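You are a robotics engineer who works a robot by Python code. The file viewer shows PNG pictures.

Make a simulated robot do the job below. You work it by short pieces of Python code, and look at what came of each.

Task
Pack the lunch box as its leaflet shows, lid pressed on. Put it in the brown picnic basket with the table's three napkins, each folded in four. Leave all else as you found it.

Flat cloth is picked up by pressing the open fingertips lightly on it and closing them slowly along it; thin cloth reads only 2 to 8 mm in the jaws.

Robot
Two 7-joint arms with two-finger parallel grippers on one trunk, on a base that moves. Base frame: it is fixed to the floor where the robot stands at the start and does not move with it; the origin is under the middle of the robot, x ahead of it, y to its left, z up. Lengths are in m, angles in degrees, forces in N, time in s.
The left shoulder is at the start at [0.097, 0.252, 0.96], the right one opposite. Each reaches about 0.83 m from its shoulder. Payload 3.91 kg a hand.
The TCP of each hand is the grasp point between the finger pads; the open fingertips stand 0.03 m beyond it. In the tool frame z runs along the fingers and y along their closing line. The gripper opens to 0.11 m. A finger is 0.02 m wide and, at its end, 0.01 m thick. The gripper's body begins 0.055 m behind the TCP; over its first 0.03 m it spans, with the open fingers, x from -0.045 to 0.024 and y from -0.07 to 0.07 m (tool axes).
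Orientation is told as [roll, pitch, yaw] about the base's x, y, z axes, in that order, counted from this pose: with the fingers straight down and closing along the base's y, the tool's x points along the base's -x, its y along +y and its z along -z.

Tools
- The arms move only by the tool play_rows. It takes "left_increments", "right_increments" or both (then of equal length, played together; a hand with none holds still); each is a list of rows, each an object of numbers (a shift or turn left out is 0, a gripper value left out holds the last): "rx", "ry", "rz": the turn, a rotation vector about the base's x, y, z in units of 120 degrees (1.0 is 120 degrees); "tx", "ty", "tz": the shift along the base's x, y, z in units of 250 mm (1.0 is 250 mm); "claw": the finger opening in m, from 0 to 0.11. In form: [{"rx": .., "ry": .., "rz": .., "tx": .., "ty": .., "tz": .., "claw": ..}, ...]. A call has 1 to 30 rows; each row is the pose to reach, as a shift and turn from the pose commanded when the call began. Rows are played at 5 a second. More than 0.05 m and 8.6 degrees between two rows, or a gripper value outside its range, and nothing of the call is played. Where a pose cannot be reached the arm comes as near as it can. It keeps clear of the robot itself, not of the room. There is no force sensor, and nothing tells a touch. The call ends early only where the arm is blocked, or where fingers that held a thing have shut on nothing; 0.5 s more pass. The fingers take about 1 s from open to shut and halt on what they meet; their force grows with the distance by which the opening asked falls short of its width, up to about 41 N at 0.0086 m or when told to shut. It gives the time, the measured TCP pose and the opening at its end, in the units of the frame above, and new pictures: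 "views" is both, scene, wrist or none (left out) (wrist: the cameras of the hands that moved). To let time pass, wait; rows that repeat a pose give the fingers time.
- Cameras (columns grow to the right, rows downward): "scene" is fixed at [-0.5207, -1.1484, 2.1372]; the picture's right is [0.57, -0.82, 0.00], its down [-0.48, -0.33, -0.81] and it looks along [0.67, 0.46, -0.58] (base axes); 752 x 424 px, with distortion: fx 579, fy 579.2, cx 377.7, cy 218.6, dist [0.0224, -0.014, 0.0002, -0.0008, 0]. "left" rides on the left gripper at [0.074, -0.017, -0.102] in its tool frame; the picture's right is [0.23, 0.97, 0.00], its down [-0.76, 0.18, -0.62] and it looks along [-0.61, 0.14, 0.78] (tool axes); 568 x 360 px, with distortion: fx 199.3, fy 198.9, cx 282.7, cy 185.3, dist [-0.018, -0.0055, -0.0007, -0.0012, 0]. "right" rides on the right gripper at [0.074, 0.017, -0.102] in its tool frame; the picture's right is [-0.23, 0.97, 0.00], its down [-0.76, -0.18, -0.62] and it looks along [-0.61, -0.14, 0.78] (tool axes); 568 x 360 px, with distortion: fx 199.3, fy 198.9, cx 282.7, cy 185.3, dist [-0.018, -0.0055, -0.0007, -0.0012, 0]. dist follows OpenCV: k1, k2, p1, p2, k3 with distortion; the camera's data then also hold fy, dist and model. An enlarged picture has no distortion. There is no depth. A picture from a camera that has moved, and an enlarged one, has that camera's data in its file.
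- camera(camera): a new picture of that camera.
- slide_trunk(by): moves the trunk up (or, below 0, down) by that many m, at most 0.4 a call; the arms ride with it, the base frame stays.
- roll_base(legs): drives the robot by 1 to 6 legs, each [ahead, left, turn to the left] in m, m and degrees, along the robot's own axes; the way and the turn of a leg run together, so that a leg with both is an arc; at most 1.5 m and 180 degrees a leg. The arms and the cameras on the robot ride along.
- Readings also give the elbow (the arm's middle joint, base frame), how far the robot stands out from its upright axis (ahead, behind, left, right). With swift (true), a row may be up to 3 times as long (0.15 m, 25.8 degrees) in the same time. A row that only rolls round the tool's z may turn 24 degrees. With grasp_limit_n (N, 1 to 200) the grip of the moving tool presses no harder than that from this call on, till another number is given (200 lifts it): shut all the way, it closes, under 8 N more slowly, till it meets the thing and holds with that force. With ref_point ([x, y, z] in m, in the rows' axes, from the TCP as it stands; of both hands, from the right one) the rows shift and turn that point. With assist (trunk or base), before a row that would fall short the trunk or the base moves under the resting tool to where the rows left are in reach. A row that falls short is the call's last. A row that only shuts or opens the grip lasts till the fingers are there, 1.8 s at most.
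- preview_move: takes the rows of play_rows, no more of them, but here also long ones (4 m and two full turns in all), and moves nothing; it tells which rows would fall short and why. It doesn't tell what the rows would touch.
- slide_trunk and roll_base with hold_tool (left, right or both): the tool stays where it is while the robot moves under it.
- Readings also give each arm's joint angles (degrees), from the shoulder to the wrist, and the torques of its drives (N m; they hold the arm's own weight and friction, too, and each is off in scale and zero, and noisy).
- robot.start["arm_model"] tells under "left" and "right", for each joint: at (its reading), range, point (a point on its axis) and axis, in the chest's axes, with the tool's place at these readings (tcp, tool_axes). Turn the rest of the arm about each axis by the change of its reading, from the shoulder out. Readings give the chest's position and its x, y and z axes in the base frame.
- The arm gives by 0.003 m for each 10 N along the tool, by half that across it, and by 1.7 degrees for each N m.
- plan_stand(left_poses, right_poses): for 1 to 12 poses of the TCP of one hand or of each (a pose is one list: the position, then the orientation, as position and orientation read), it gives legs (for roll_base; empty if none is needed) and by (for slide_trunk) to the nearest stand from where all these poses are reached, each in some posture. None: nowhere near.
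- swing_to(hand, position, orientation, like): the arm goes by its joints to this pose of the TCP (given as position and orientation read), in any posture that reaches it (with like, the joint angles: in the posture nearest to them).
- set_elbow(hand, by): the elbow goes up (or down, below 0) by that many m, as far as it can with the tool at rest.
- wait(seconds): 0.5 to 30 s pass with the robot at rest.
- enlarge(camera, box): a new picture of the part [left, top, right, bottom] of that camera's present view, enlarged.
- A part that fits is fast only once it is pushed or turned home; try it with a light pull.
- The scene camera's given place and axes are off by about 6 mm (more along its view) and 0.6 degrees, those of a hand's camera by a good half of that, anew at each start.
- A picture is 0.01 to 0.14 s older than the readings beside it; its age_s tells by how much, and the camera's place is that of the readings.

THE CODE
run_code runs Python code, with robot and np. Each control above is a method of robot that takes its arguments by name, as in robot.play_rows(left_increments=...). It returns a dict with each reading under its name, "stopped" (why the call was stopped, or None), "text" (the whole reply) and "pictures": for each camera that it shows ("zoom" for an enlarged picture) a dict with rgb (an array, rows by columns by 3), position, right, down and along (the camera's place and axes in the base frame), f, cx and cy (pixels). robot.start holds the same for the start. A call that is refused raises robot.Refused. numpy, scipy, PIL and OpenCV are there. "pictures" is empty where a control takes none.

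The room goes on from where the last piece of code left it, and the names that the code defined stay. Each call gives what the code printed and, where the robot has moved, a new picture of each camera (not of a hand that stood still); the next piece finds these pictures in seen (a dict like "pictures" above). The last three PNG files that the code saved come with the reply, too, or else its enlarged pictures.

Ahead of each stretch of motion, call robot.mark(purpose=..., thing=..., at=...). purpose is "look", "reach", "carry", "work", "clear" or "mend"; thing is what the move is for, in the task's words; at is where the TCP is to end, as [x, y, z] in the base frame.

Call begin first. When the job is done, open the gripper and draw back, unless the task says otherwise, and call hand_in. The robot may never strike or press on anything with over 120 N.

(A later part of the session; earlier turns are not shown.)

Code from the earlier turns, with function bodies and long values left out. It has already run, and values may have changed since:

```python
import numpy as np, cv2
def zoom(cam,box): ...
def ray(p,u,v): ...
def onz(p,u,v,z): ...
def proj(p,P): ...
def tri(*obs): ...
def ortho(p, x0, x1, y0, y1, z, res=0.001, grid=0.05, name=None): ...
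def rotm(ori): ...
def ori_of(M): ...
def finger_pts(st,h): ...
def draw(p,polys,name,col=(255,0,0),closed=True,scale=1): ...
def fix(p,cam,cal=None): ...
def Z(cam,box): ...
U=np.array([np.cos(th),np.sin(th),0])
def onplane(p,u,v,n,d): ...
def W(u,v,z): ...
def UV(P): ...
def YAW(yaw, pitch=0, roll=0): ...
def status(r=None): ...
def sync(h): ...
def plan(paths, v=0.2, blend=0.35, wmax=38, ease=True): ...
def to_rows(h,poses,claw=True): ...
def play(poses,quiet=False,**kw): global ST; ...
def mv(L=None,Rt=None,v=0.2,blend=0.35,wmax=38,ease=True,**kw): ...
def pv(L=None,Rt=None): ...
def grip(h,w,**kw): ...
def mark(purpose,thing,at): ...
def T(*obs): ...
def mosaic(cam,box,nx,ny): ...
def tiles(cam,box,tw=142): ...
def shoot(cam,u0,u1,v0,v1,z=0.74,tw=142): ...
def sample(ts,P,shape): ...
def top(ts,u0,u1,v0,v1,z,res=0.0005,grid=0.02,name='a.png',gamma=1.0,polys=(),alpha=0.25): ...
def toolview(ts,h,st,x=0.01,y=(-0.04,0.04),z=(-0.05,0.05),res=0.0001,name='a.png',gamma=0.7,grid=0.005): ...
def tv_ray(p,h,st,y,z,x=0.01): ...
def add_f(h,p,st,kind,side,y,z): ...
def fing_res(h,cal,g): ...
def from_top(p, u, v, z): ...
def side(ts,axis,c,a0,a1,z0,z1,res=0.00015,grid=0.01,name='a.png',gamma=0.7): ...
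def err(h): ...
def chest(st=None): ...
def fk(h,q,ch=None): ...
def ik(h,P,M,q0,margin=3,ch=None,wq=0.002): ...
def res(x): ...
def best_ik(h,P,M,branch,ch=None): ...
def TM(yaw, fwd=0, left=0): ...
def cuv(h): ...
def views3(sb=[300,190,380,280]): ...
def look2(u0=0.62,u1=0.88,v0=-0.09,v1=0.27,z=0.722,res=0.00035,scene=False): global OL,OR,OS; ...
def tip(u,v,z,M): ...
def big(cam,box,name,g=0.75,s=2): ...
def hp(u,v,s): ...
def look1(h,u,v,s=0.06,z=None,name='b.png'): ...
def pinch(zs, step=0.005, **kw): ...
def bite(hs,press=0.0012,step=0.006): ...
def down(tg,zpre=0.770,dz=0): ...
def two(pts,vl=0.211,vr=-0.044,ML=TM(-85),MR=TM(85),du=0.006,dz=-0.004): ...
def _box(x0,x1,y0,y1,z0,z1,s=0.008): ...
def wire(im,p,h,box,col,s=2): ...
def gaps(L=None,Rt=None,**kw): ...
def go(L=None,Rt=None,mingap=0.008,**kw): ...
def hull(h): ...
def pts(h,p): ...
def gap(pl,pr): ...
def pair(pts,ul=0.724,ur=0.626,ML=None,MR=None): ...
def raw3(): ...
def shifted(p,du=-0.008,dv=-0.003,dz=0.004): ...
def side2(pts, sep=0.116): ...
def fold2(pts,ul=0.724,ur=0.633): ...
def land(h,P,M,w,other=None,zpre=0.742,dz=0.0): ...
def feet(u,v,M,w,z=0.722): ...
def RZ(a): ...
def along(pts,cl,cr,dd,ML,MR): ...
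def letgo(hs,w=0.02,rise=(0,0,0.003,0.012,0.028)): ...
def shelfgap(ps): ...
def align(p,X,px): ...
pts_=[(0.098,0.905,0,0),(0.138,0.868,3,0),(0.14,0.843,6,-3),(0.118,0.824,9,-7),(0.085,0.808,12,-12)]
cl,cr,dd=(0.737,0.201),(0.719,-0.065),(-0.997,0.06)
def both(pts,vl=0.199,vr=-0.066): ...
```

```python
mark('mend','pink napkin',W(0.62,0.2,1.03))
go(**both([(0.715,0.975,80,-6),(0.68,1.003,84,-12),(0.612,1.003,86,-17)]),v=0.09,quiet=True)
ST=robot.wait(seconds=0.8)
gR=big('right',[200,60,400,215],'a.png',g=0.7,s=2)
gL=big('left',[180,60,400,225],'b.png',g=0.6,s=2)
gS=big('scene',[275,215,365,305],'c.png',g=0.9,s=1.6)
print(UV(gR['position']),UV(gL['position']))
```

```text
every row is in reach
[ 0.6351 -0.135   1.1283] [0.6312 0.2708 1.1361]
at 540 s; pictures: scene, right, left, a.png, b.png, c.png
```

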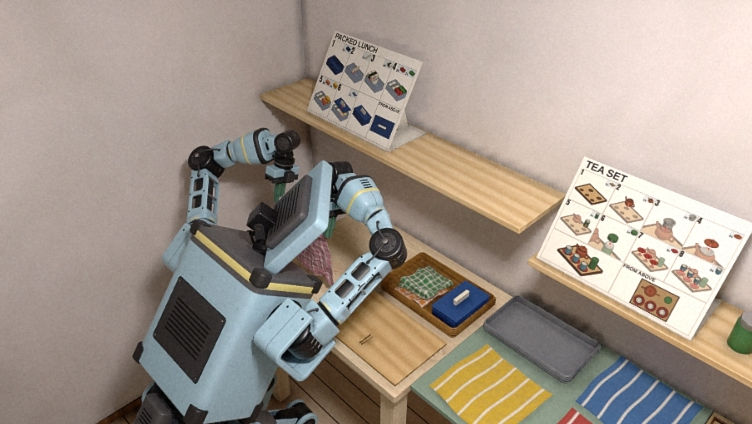

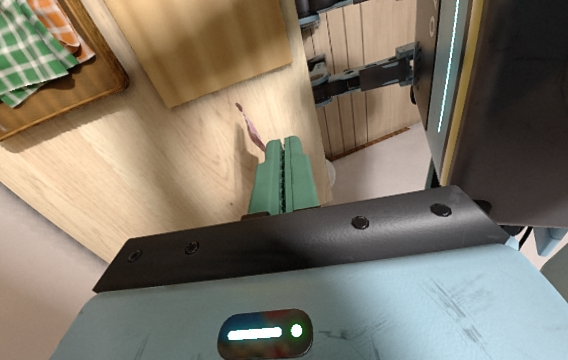

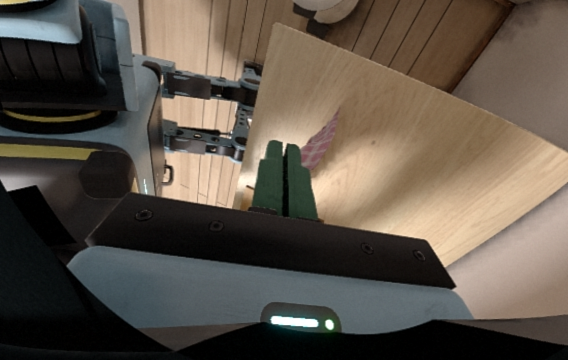

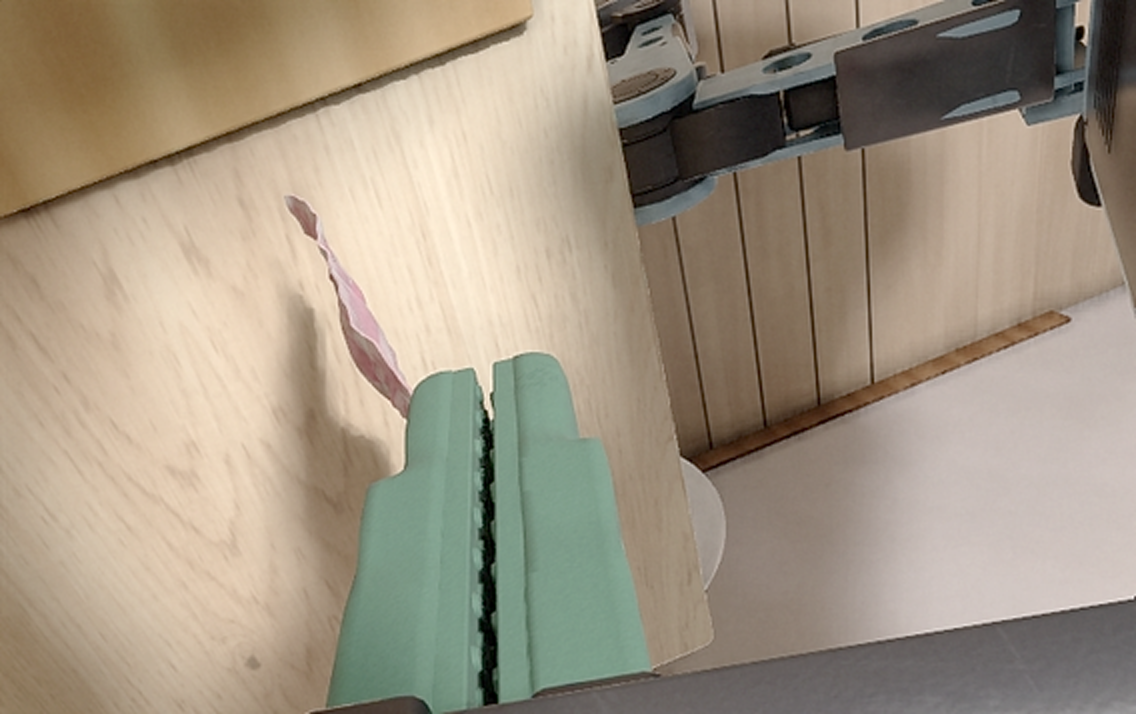

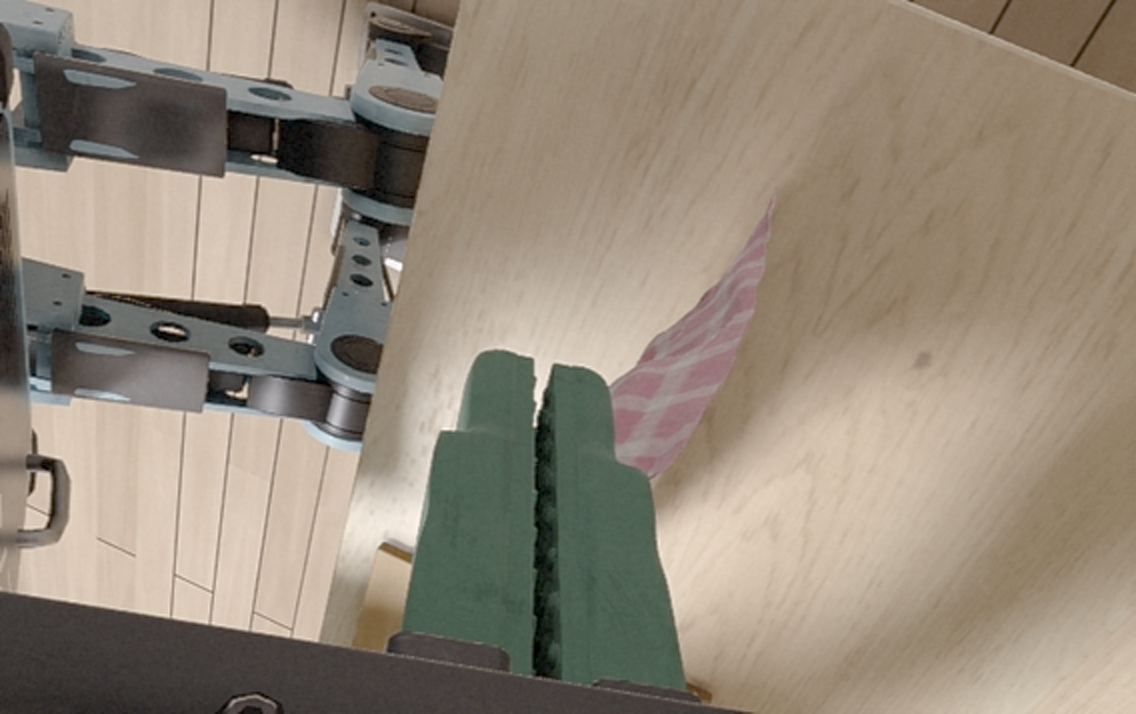

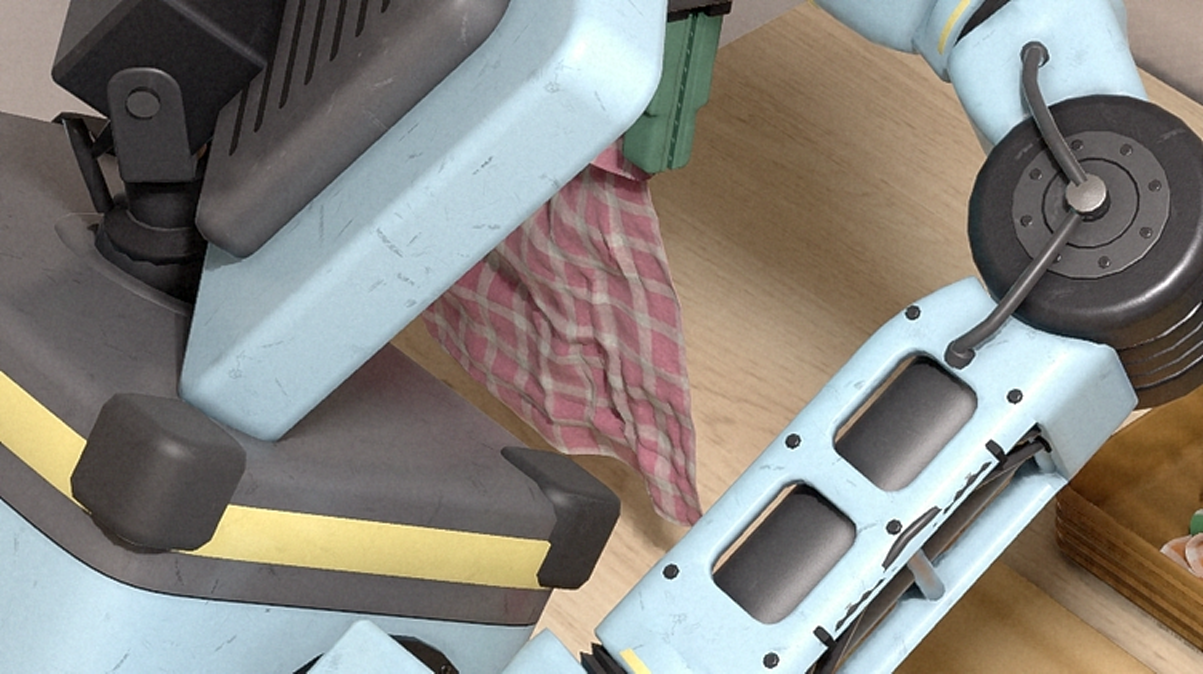

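```python
sS=shifted(gS,du=0.007,dv=0.0,dz=-0.006)
print(T((gR,*hp(287,197,2)),(sS,*hp(701,524,1.6))))
for px in ((650,500),(630,462),(560,450),(480,385),(430,330)):
    o,d=ray(sS,*hp(*px,1.6)); print([np.round(UV(o+d*(uu-o@U)/(d@U)),3) for uu in (0.615,0.63)])
for z in (0.74,0.76): print(UV(onz(gL,*hp(773,197,2),z)),UV(onz(gL,*hp(660,335,2),z)))
```

```text
(array([ 0.6281, -0.066 ,  0.7761]), array([1.3, 1.3]))
[array([ 0.615, -0.048,  0.787]), array([ 0.63 , -0.029,  0.766])]
[array([ 0.615, -0.035,  0.802]), array([ 0.63 , -0.016,  0.781])]
[array([0.615, 0.017, 0.776]), array([0.63 , 0.037, 0.754])]
[array([0.615, 0.076, 0.78 ]), array([0.63 , 0.097, 0.758])]
[array([0.615, 0.113, 0.792]), array([0.63 , 0.134, 0.77 ])]
[0.6454 0.1953 0.74  ] [0.6244 0.1202 0.74  ]
[0.6447 0.1991 0.76  ] [0.6248 0.1278 0.76  ]
at 540 s; pictures: none, as the robot has not moved
```

```python
for uu in (0.75,0.77,0.79): print(uu,end=' '); pv(Rt=[tip(uu,0.064,0.72,TM(0))])
mark('work','pink napkin',W(0.72,0.2,0.94))
pth=both([(0.597,0.966,86,-19),(0.612,0.951,85,-17),(0.648,0.940,83,-12),(0.69,0.929,80,-7),(0.722,0.914,77,-3)])
go(**pth,v=0.07)
look2(0.58,0.84,-0.10,0.26,z=0.722,res=0.00038)
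gS=big('scene',[295,220,375,295],'c.png',g=0.8,s=1.6)
```

```text
0.75 right hand would fall short: row 1 (row 1: the arm would meet the robot's body; short by 0.016 m and 4.0 degrees; another posture of the arm reaches the last pose; with assist the robot looks for a place from which the rows are in reach)
0.77 right hand would fall short: row 1 (row 1: the arm would meet the robot's body; short by 0.03 m and 8.0 degrees; no clear posture reaches the last pose from here; it does with the base 0.1 m ahead and 0.0 to the left; it does with the tool turned by [15.0, -3.0, 0.0] degrees about the base axes; with assist the robot looks for a place from which the rows are in reach)
0.79 right hand would fall short: row 1 (row 1: the arm would meet the robot's body; short by 0.041 m and 10.0 degrees; no clear posture reaches the last pose from here; it does with the base 0.1 m ahead and 0.0 to the left; it does with the tool turned by [15.0, -3.0, 0.0] degrees about the base axes; with assist the robot looks for a place from which the rows are in reach)
every row is in reach
left uvz [0.7241 0.1986 0.944 ] ori [-2.7, 0.6, -87.0] w 0.0017 err mm [ 0.6 -0.4  0. ] q [155.1, 48.5, -97.9, 99.9, 112.4, -101.2, -24.3] elb [0.5262 0.4198 1.0729]
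right uvz [ 0.727  -0.0661  0.9389] ori [2.8, 0.9, 67.2] w 0.0014 err mm [ 0.4 -0.1 -1.1] q [147.0, 10.4, -87.9, 81.4, 110.9, -99.3, -4.4] elb [ 0.6173 -0.345   1.076 ]
t 543.1 stopped None base [0.1977, -0.0932, -10.3] chest [0.2752, -0.1097, 0.9765]
cams [0.6968 0.266  1.0487] [ 0.7034 -0.1314  1.0401]
at 543 s; pictures: scene, right, left, a.png, b.png, c.png
```

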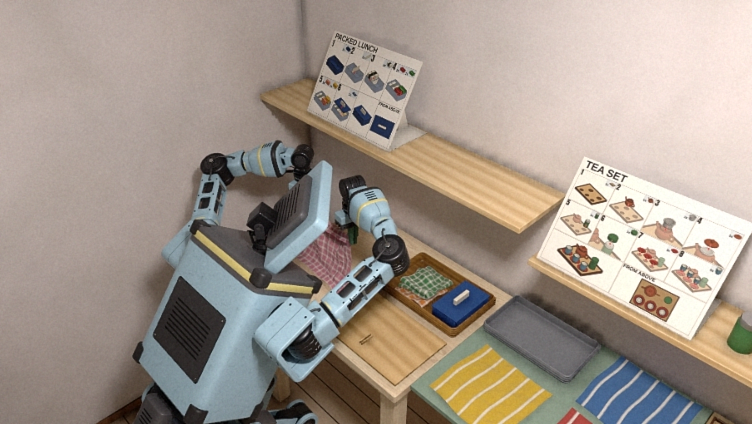

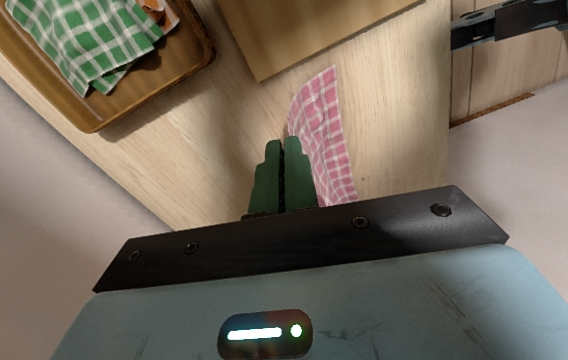

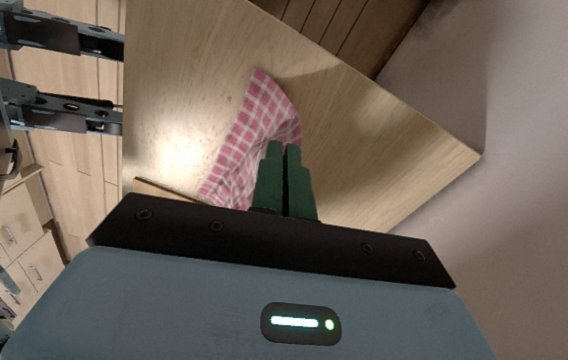

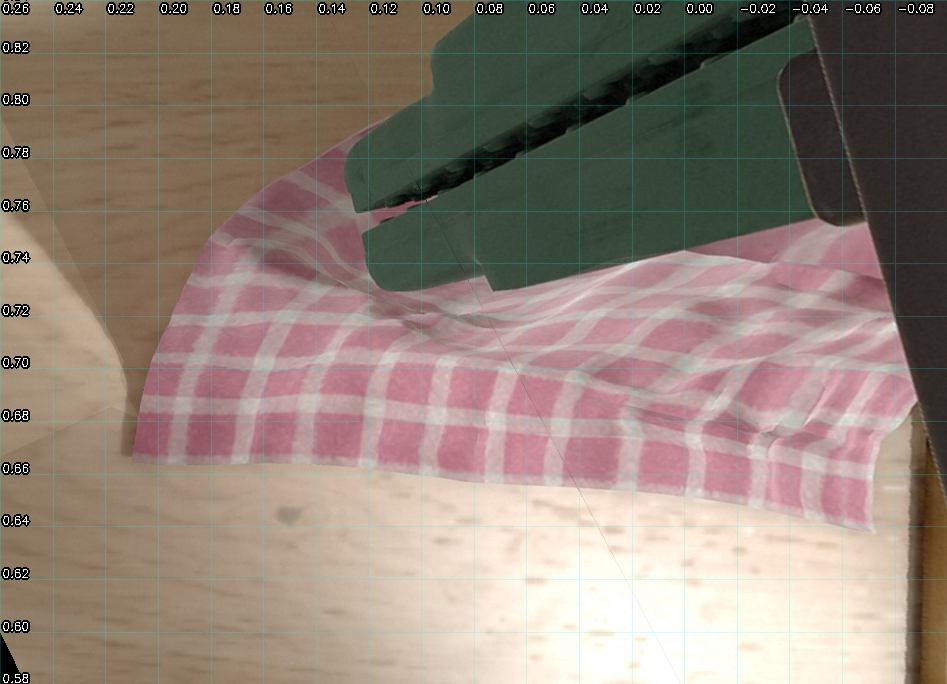

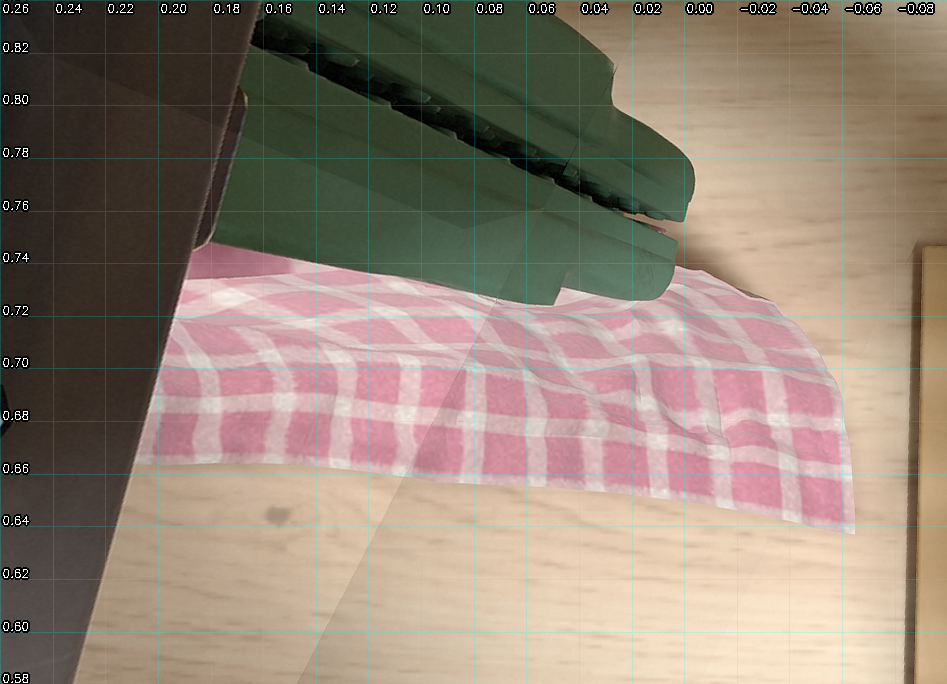

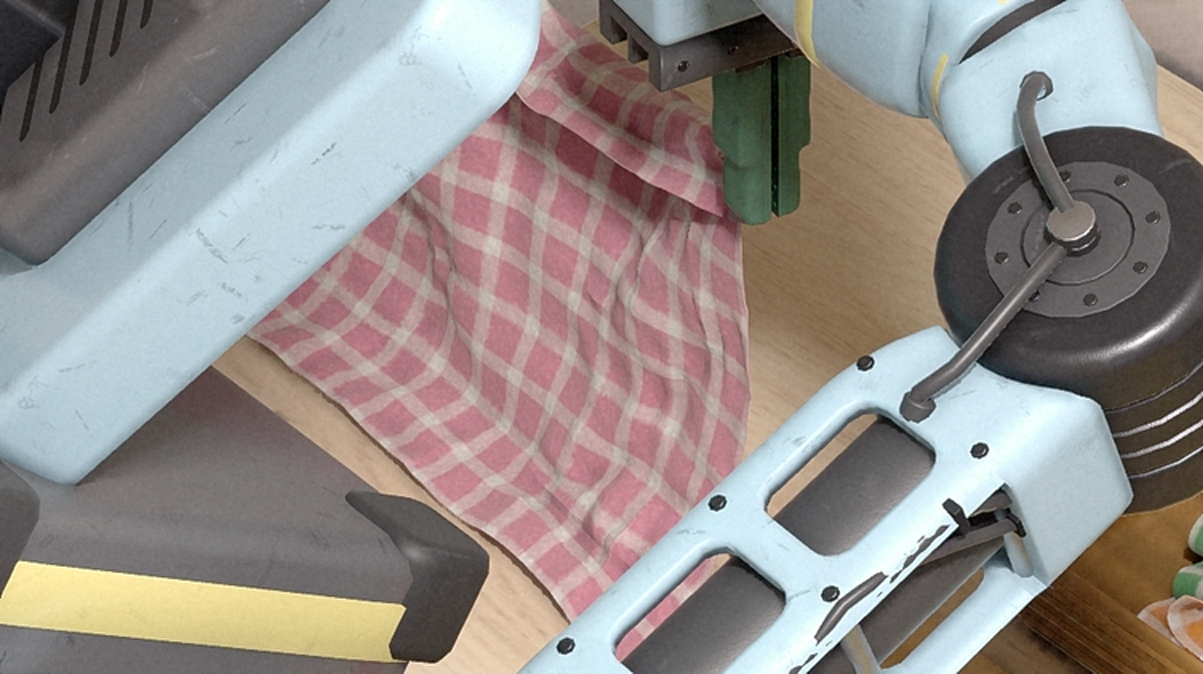

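```python
def fold1(pts_,cl,cr,dd,sk):
    return dict(L=[tip(cl[0]+s*dd[0],cl[1]+s*dd[1],z,TM(-y+sk,f)) for s,z,y,f in pts_],Rt=[tip(cr[0]+s*dd[0],cr[1]+s*dd[1],z-0.004,TM(y+sk,f)) for s,z,y,f in pts_])
mark('work','pink napkin',W(0.72,0.2,0.80))
go(**fold1([(0.103,0.875,75,0),(0.13,0.838,73,0),(0.128,0.815,71,0),(0.105,0.797,68,0),(0.062,0.777,64,0)],(0.664,0.204),(0.639,-0.060),(0.996,-0.075),-5),v=0.08)
look2(0.58,0.84,-0.10,0.26,z=0.722,res=0.00038)
gS=big('scene',[300,230,375,295],'c.png',g=0.8,s=1.6)
```

```text
every row is in reach
left uvz [0.7254 0.1993 0.8075] ori [-0.2, -0.2, -79.0] w 0.0017 err mm [-0.3 -0.1  0.5] q [143.7, 52.3, -105.3, 109.2, 98.8, -84.4, -13.5] elb [0.5283 0.4354 1.0218]
right uvz [ 0.7005 -0.0649  0.8027] ori [0.0, 0.3, 49.0] w 0.0014 err mm [-0.2 -0.3 -0.3] q [138.6, 13.2, -98.5, 97.0, 100.1, -83.2, 22.9] elb [ 0.6286 -0.3625  1.0261]
t 546.4 stopped None base [0.1978, -0.0932, -10.3] chest [0.2746, -0.1096, 0.9787]
cams [0.6846 0.2621 0.9104] [ 0.6536 -0.1173  0.9026]
at 547 s; pictures: scene, right, left, a.png, b.png, c.png
```

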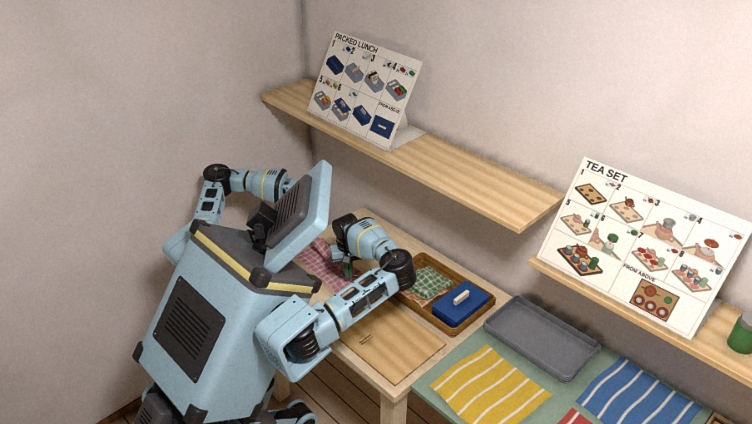

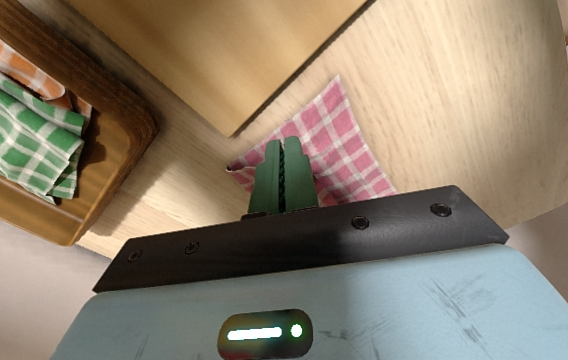

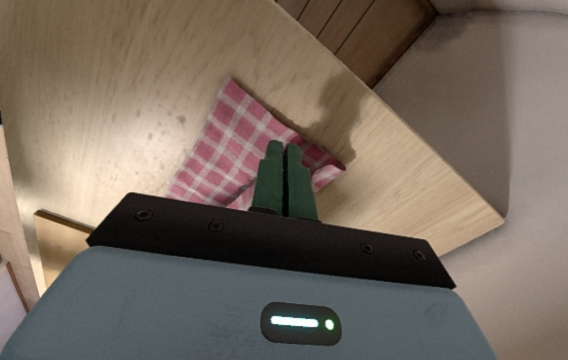

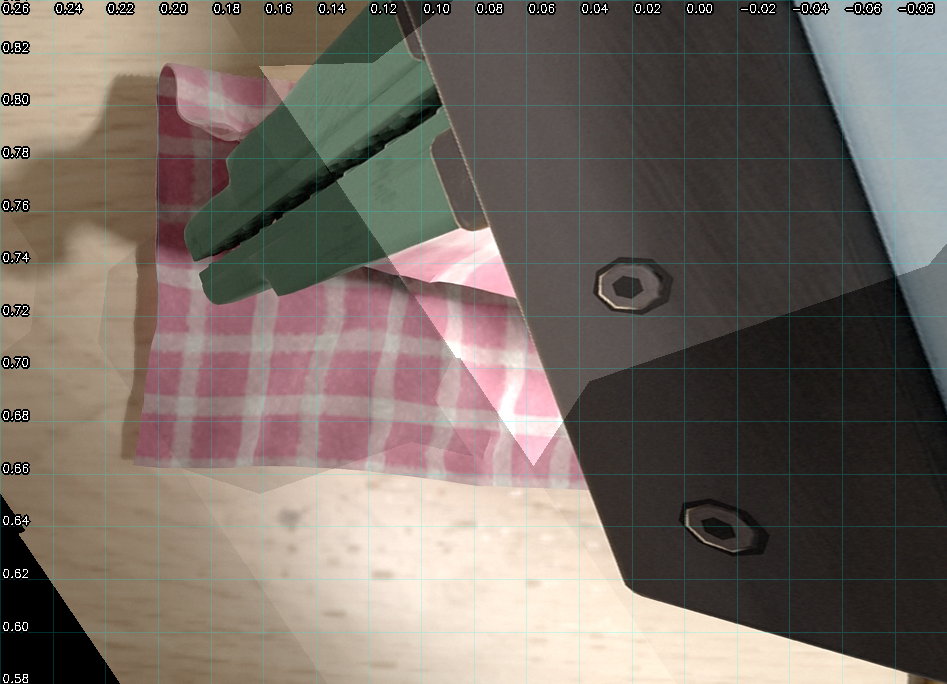

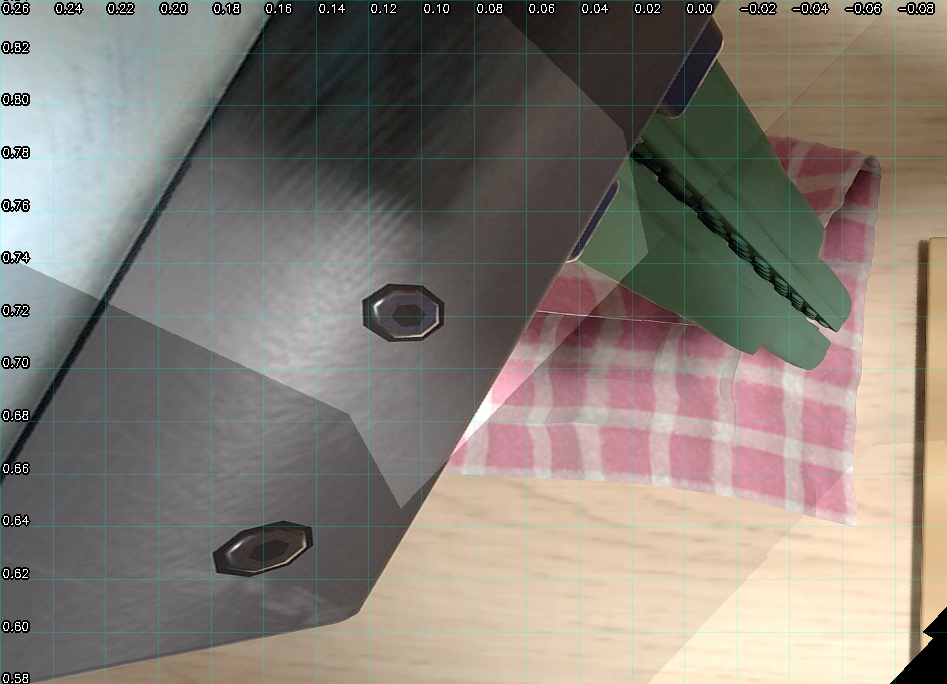

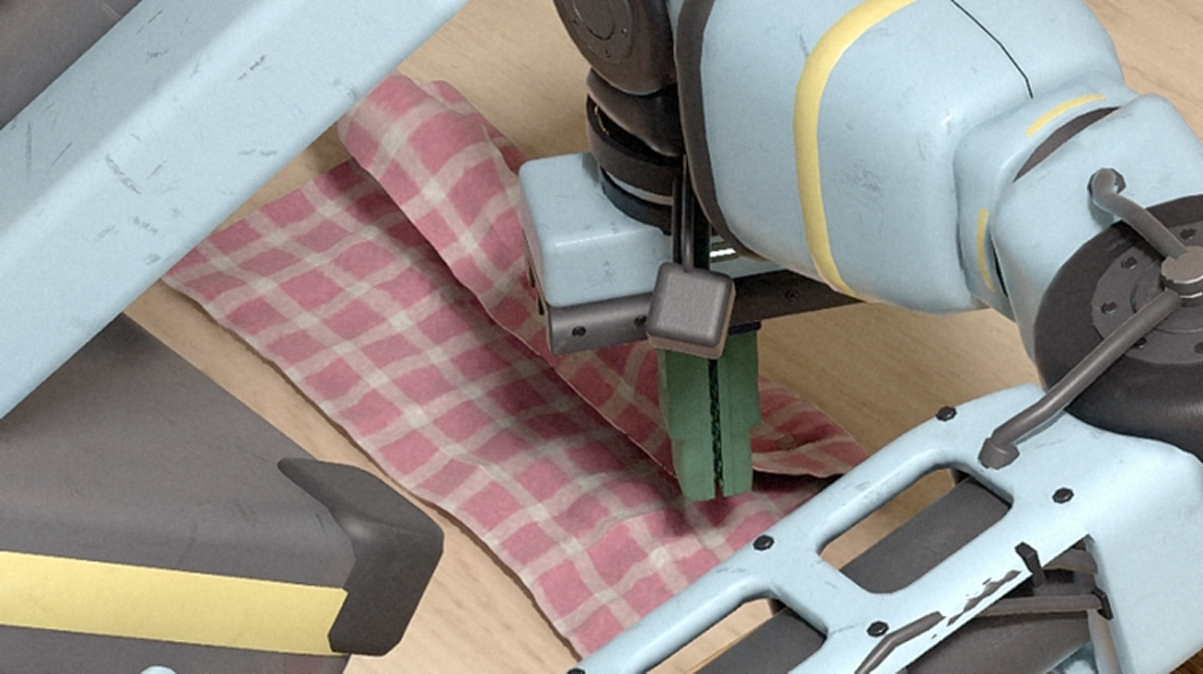

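```python
mark('work','pink napkin',W(0.675,0.202,0.765))
go(L=[tip(0.693,0.201,0.757,TM(-62)),tip(0.675,0.202,0.735,TM(-56))],Rt=[tip(0.669,-0.062,0.753,TM(52)),tip(0.652,-0.060,0.731,TM(46))],v=0.06)
look2(0.58,0.84,-0.10,0.26,z=0.724,res=0.00038)
gS=big('scene',[300,230,375,295],'c.png',g=0.8,s=1.6)
```

```text
every row is in reach
left uvz [0.6756 0.2016 0.7654] ori [0.2, -0.1, -66.0] w 0.0017 err mm [ 0.6 -0.4  0.4] q [143.0, 57.5, -110.0, 121.1, 93.3, -79.8, 6.4] elb [0.5075 0.4561 1.0079]
right uvz [ 0.6523 -0.0597  0.7603] ori [-0.2, 0.4, 36.0] w 0.0014 err mm [ 0.3  0.3 -0.7] q [136.8, 12.9, -101.9, 106.5, 96.0, -78.6, 45.7] elb [ 0.6323 -0.3608  1.01  ]
t 548.9 stopped None base [0.1977, -0.0932, -10.3] chest [0.2753, -0.1097, 0.9763]
cams [0.621  0.2529 0.8684] [ 0.5946 -0.1001  0.8603]
at 549 s; pictures: scene, right, left, a.png, b.png, c.png
```

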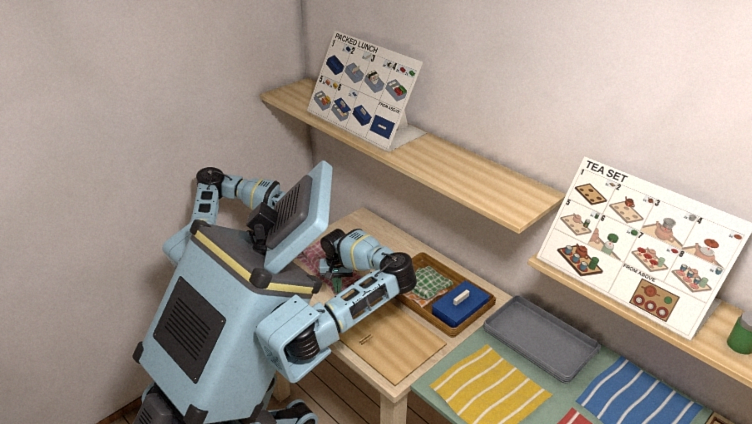

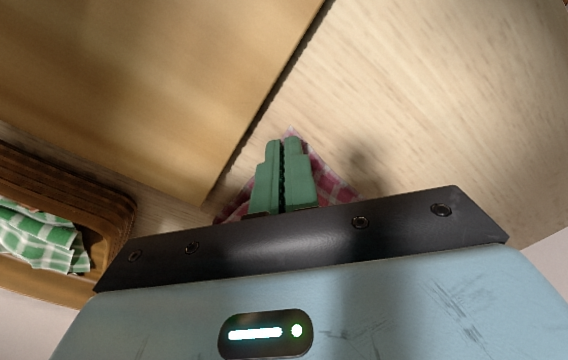

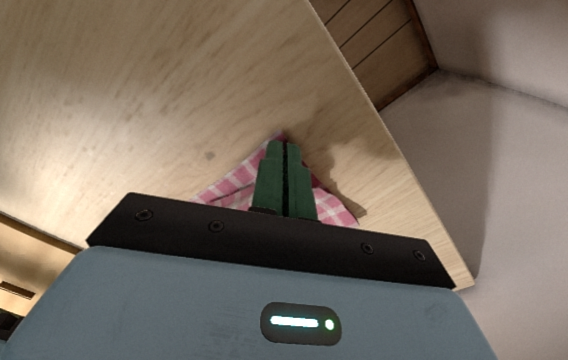

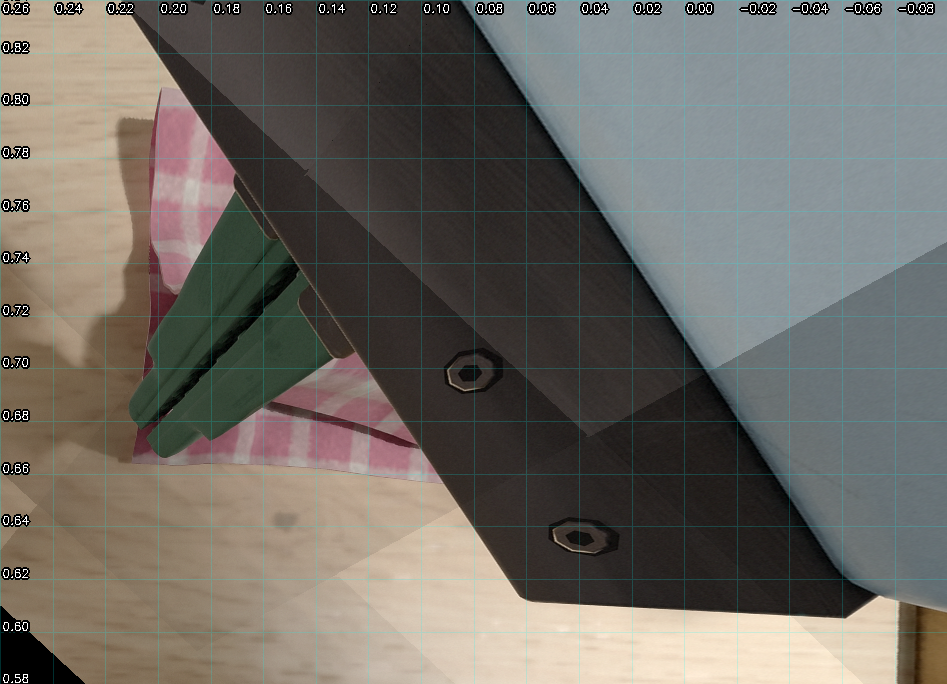

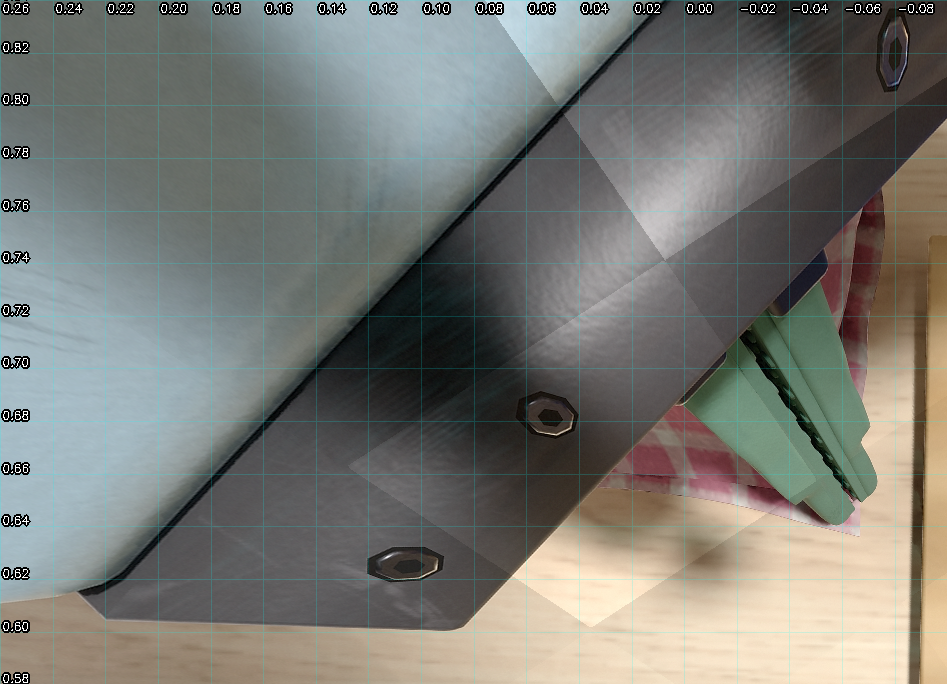

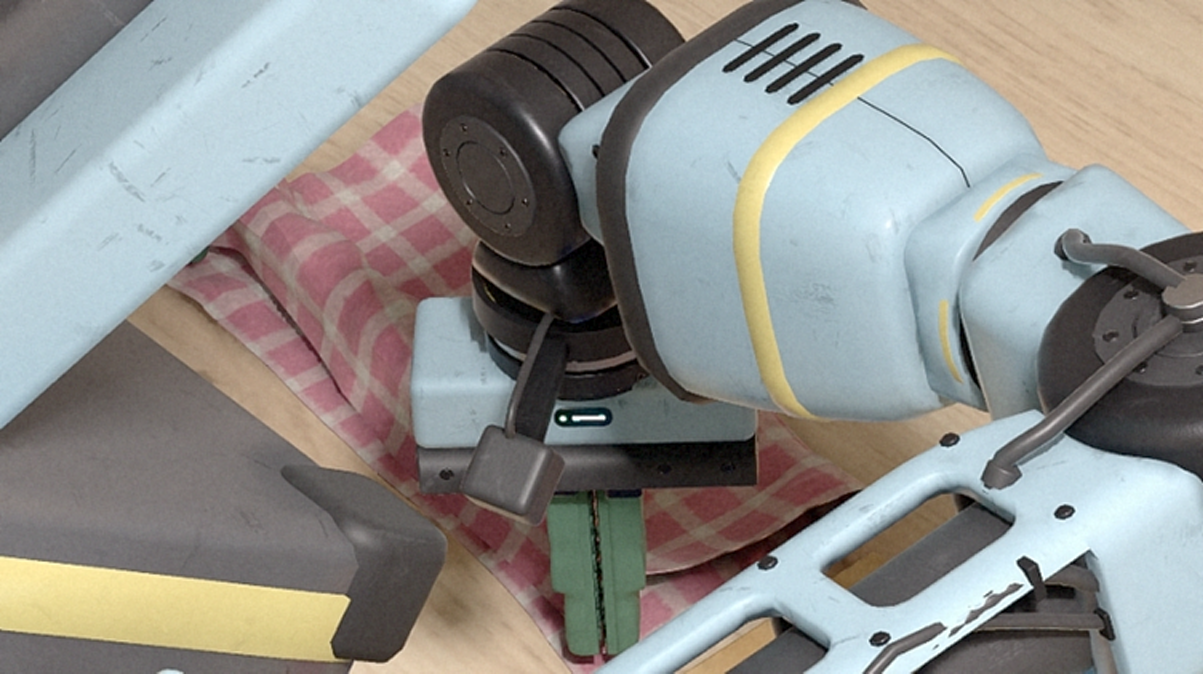

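```python
play({'left':[tip(0.6725,0.202,0.7345,TM(-55))+(0,),tip(0.670,0.202,0.734,TM(-54))+(0,)],'right':[tip(0.651,-0.060,0.7305,TM(46))+(0,),tip(0.650,-0.060,0.730,TM(46))+(0,)]},quiet=True)
mark('clear','pink napkin',W(0.68,-0.02,0.835))
play(letgo(['left','right'],w=0.032),quiet=True)
go(L=[(W(0.70,0.205,0.85),TM(-85,0,-14),0.10)],Rt=[(W(0.685,-0.02,0.84),TM(30,0,3),0.08)],v=0.1)
look2(0.58,0.84,-0.10,0.26,z=0.724,res=0.00038,scene=True)
```

```text
every row is in reach
left uvz [0.7003 0.2048 0.8507] ori [-1.2, -14.0, -94.9] w 0.1001 err mm [ 0.3 -0.2  0.7] q [145.5, 62.1, -99.5, 113.1, 109.0, -81.7, -34.5] elb [0.4846 0.4703 1.016 ]
right uvz [ 0.6852 -0.0199  0.8397] ori [2.6, -1.0, 20.2] w 0.0795 err mm [ 0.2  0.1 -0.3] q [141.9, 8.1, -95.3, 94.1, 104.6, -83.1, 54.1] elb [ 0.6281 -0.3321  1.045 ]
t 553.5 stopped None base [0.1978, -0.0932, -10.3] chest [0.2751, -0.1097, 0.9772]
cams [0.678  0.2987 0.9333] [ 0.6192 -0.0483  0.9387]
at 553 s; pictures: scene, right, left, a.png, b.png, c.png
```

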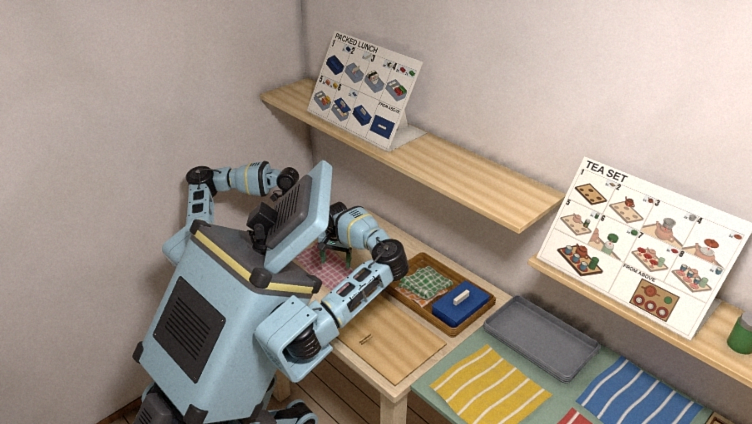

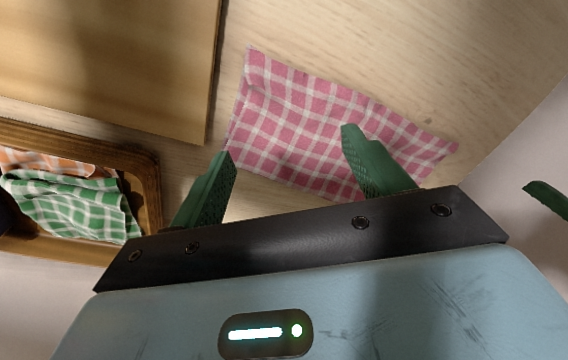

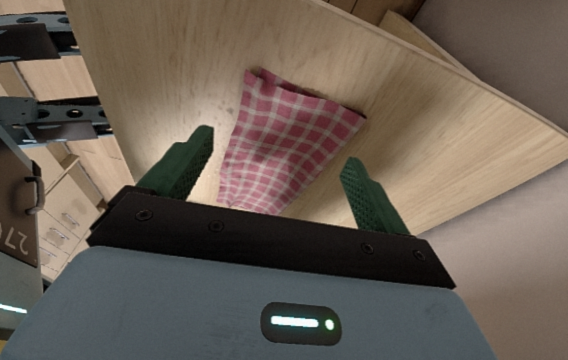

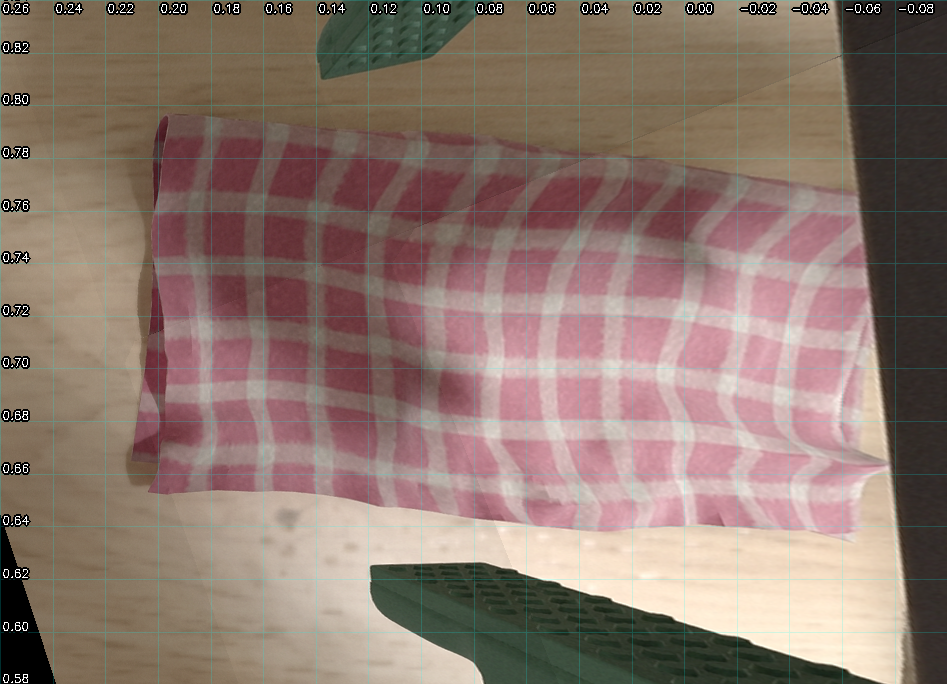

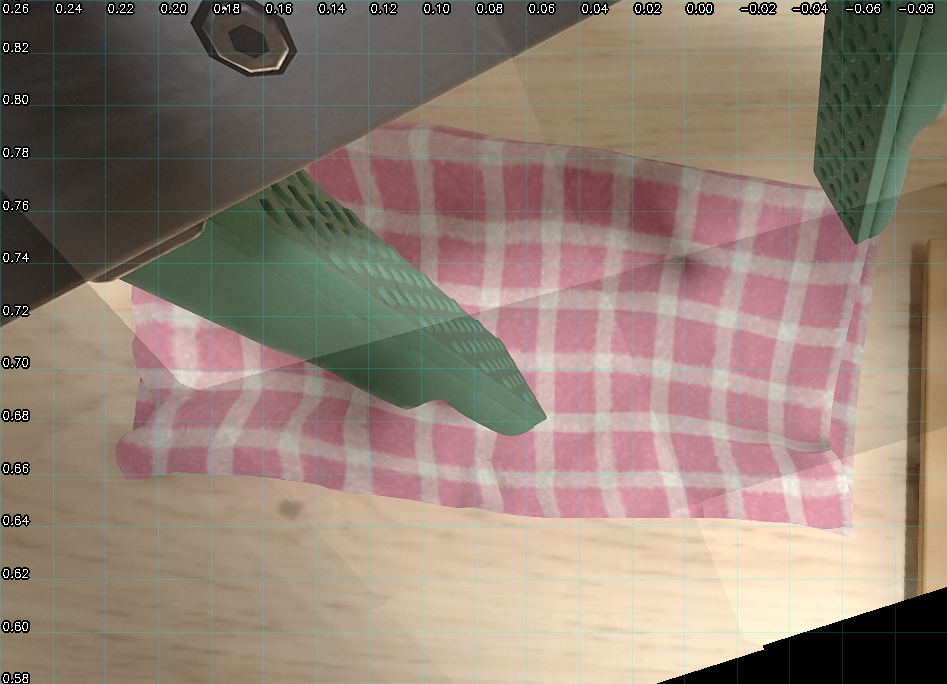

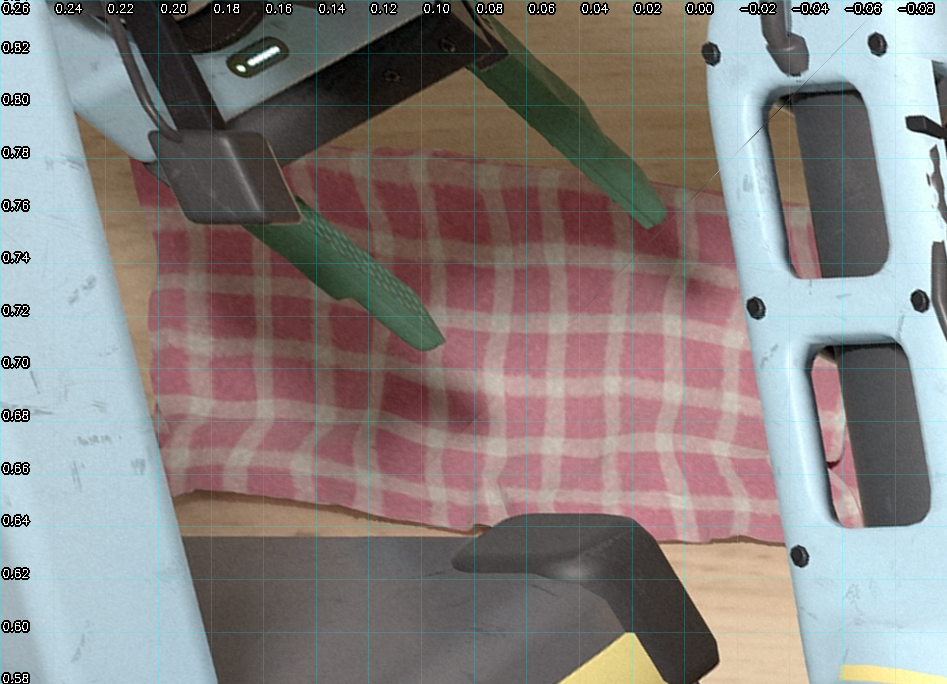

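```python
Mm=TM(-5)
mark('reach','pink napkin',W(0.718,0.069,0.749))
go(Rt=[tip(0.708,0.045,0.785,TM(6,0,1))+(0.055,),tip(0.718,0.0685,0.745,Mm)+(0.05,),tip(0.718,0.0685,0.728,Mm),tip(0.718,0.0685,0.7188,Mm)],v=[0.12,0.09,0.05,0.025],blend=0.2,wmax=42)
if err('right')[2]>0.8: bite(['right'],press=0.0012,step=0.006)
gR=big('right',[215,100,375,200],'a.png',g=0.7,s=2)
OL=shoot('left',0.58,0.84,-0.10,0.26,0.724,tw=160); top(OL,0.58,0.84,-0.10,0.26,0.724,res=0.00038,grid=0.02,name='b.png',alpha=0.18,gamma=0.8)
gS=big('scene',[300,235,370,290],'c.png',g=0.9,s=1.4)
```

```text
every row is in reach
left uvz [0.7005 0.2048 0.8503] ori [-1.2, -13.9, -94.8] w 0.1001 err mm [ 0.5 -0.2  0.3] q [145.7, 62.0, -99.4, 113.1, 109.0, -81.9, -34.4] elb [0.4846 0.4704 1.0149]
right uvz [0.7181 0.0685 0.75  ] ori [0.1, 0.1, -14.8] w 0.0487 err mm [0.1 0.  1.2] q [131.4, -10.8, -99.3, 68.5, 97.2, -82.0, 82.9] elb [ 0.6265 -0.2236  0.9791]
t 556.3 stopped None base [0.1977, -0.0932, -10.3] chest [0.2752, -0.1097, 0.9752]
pinch {'right': (0.0023, array([0.1, 0.5, 1.2]))} 3.8 s
at 560 s; pictures: scene, right, a.png, b.png, c.png
```

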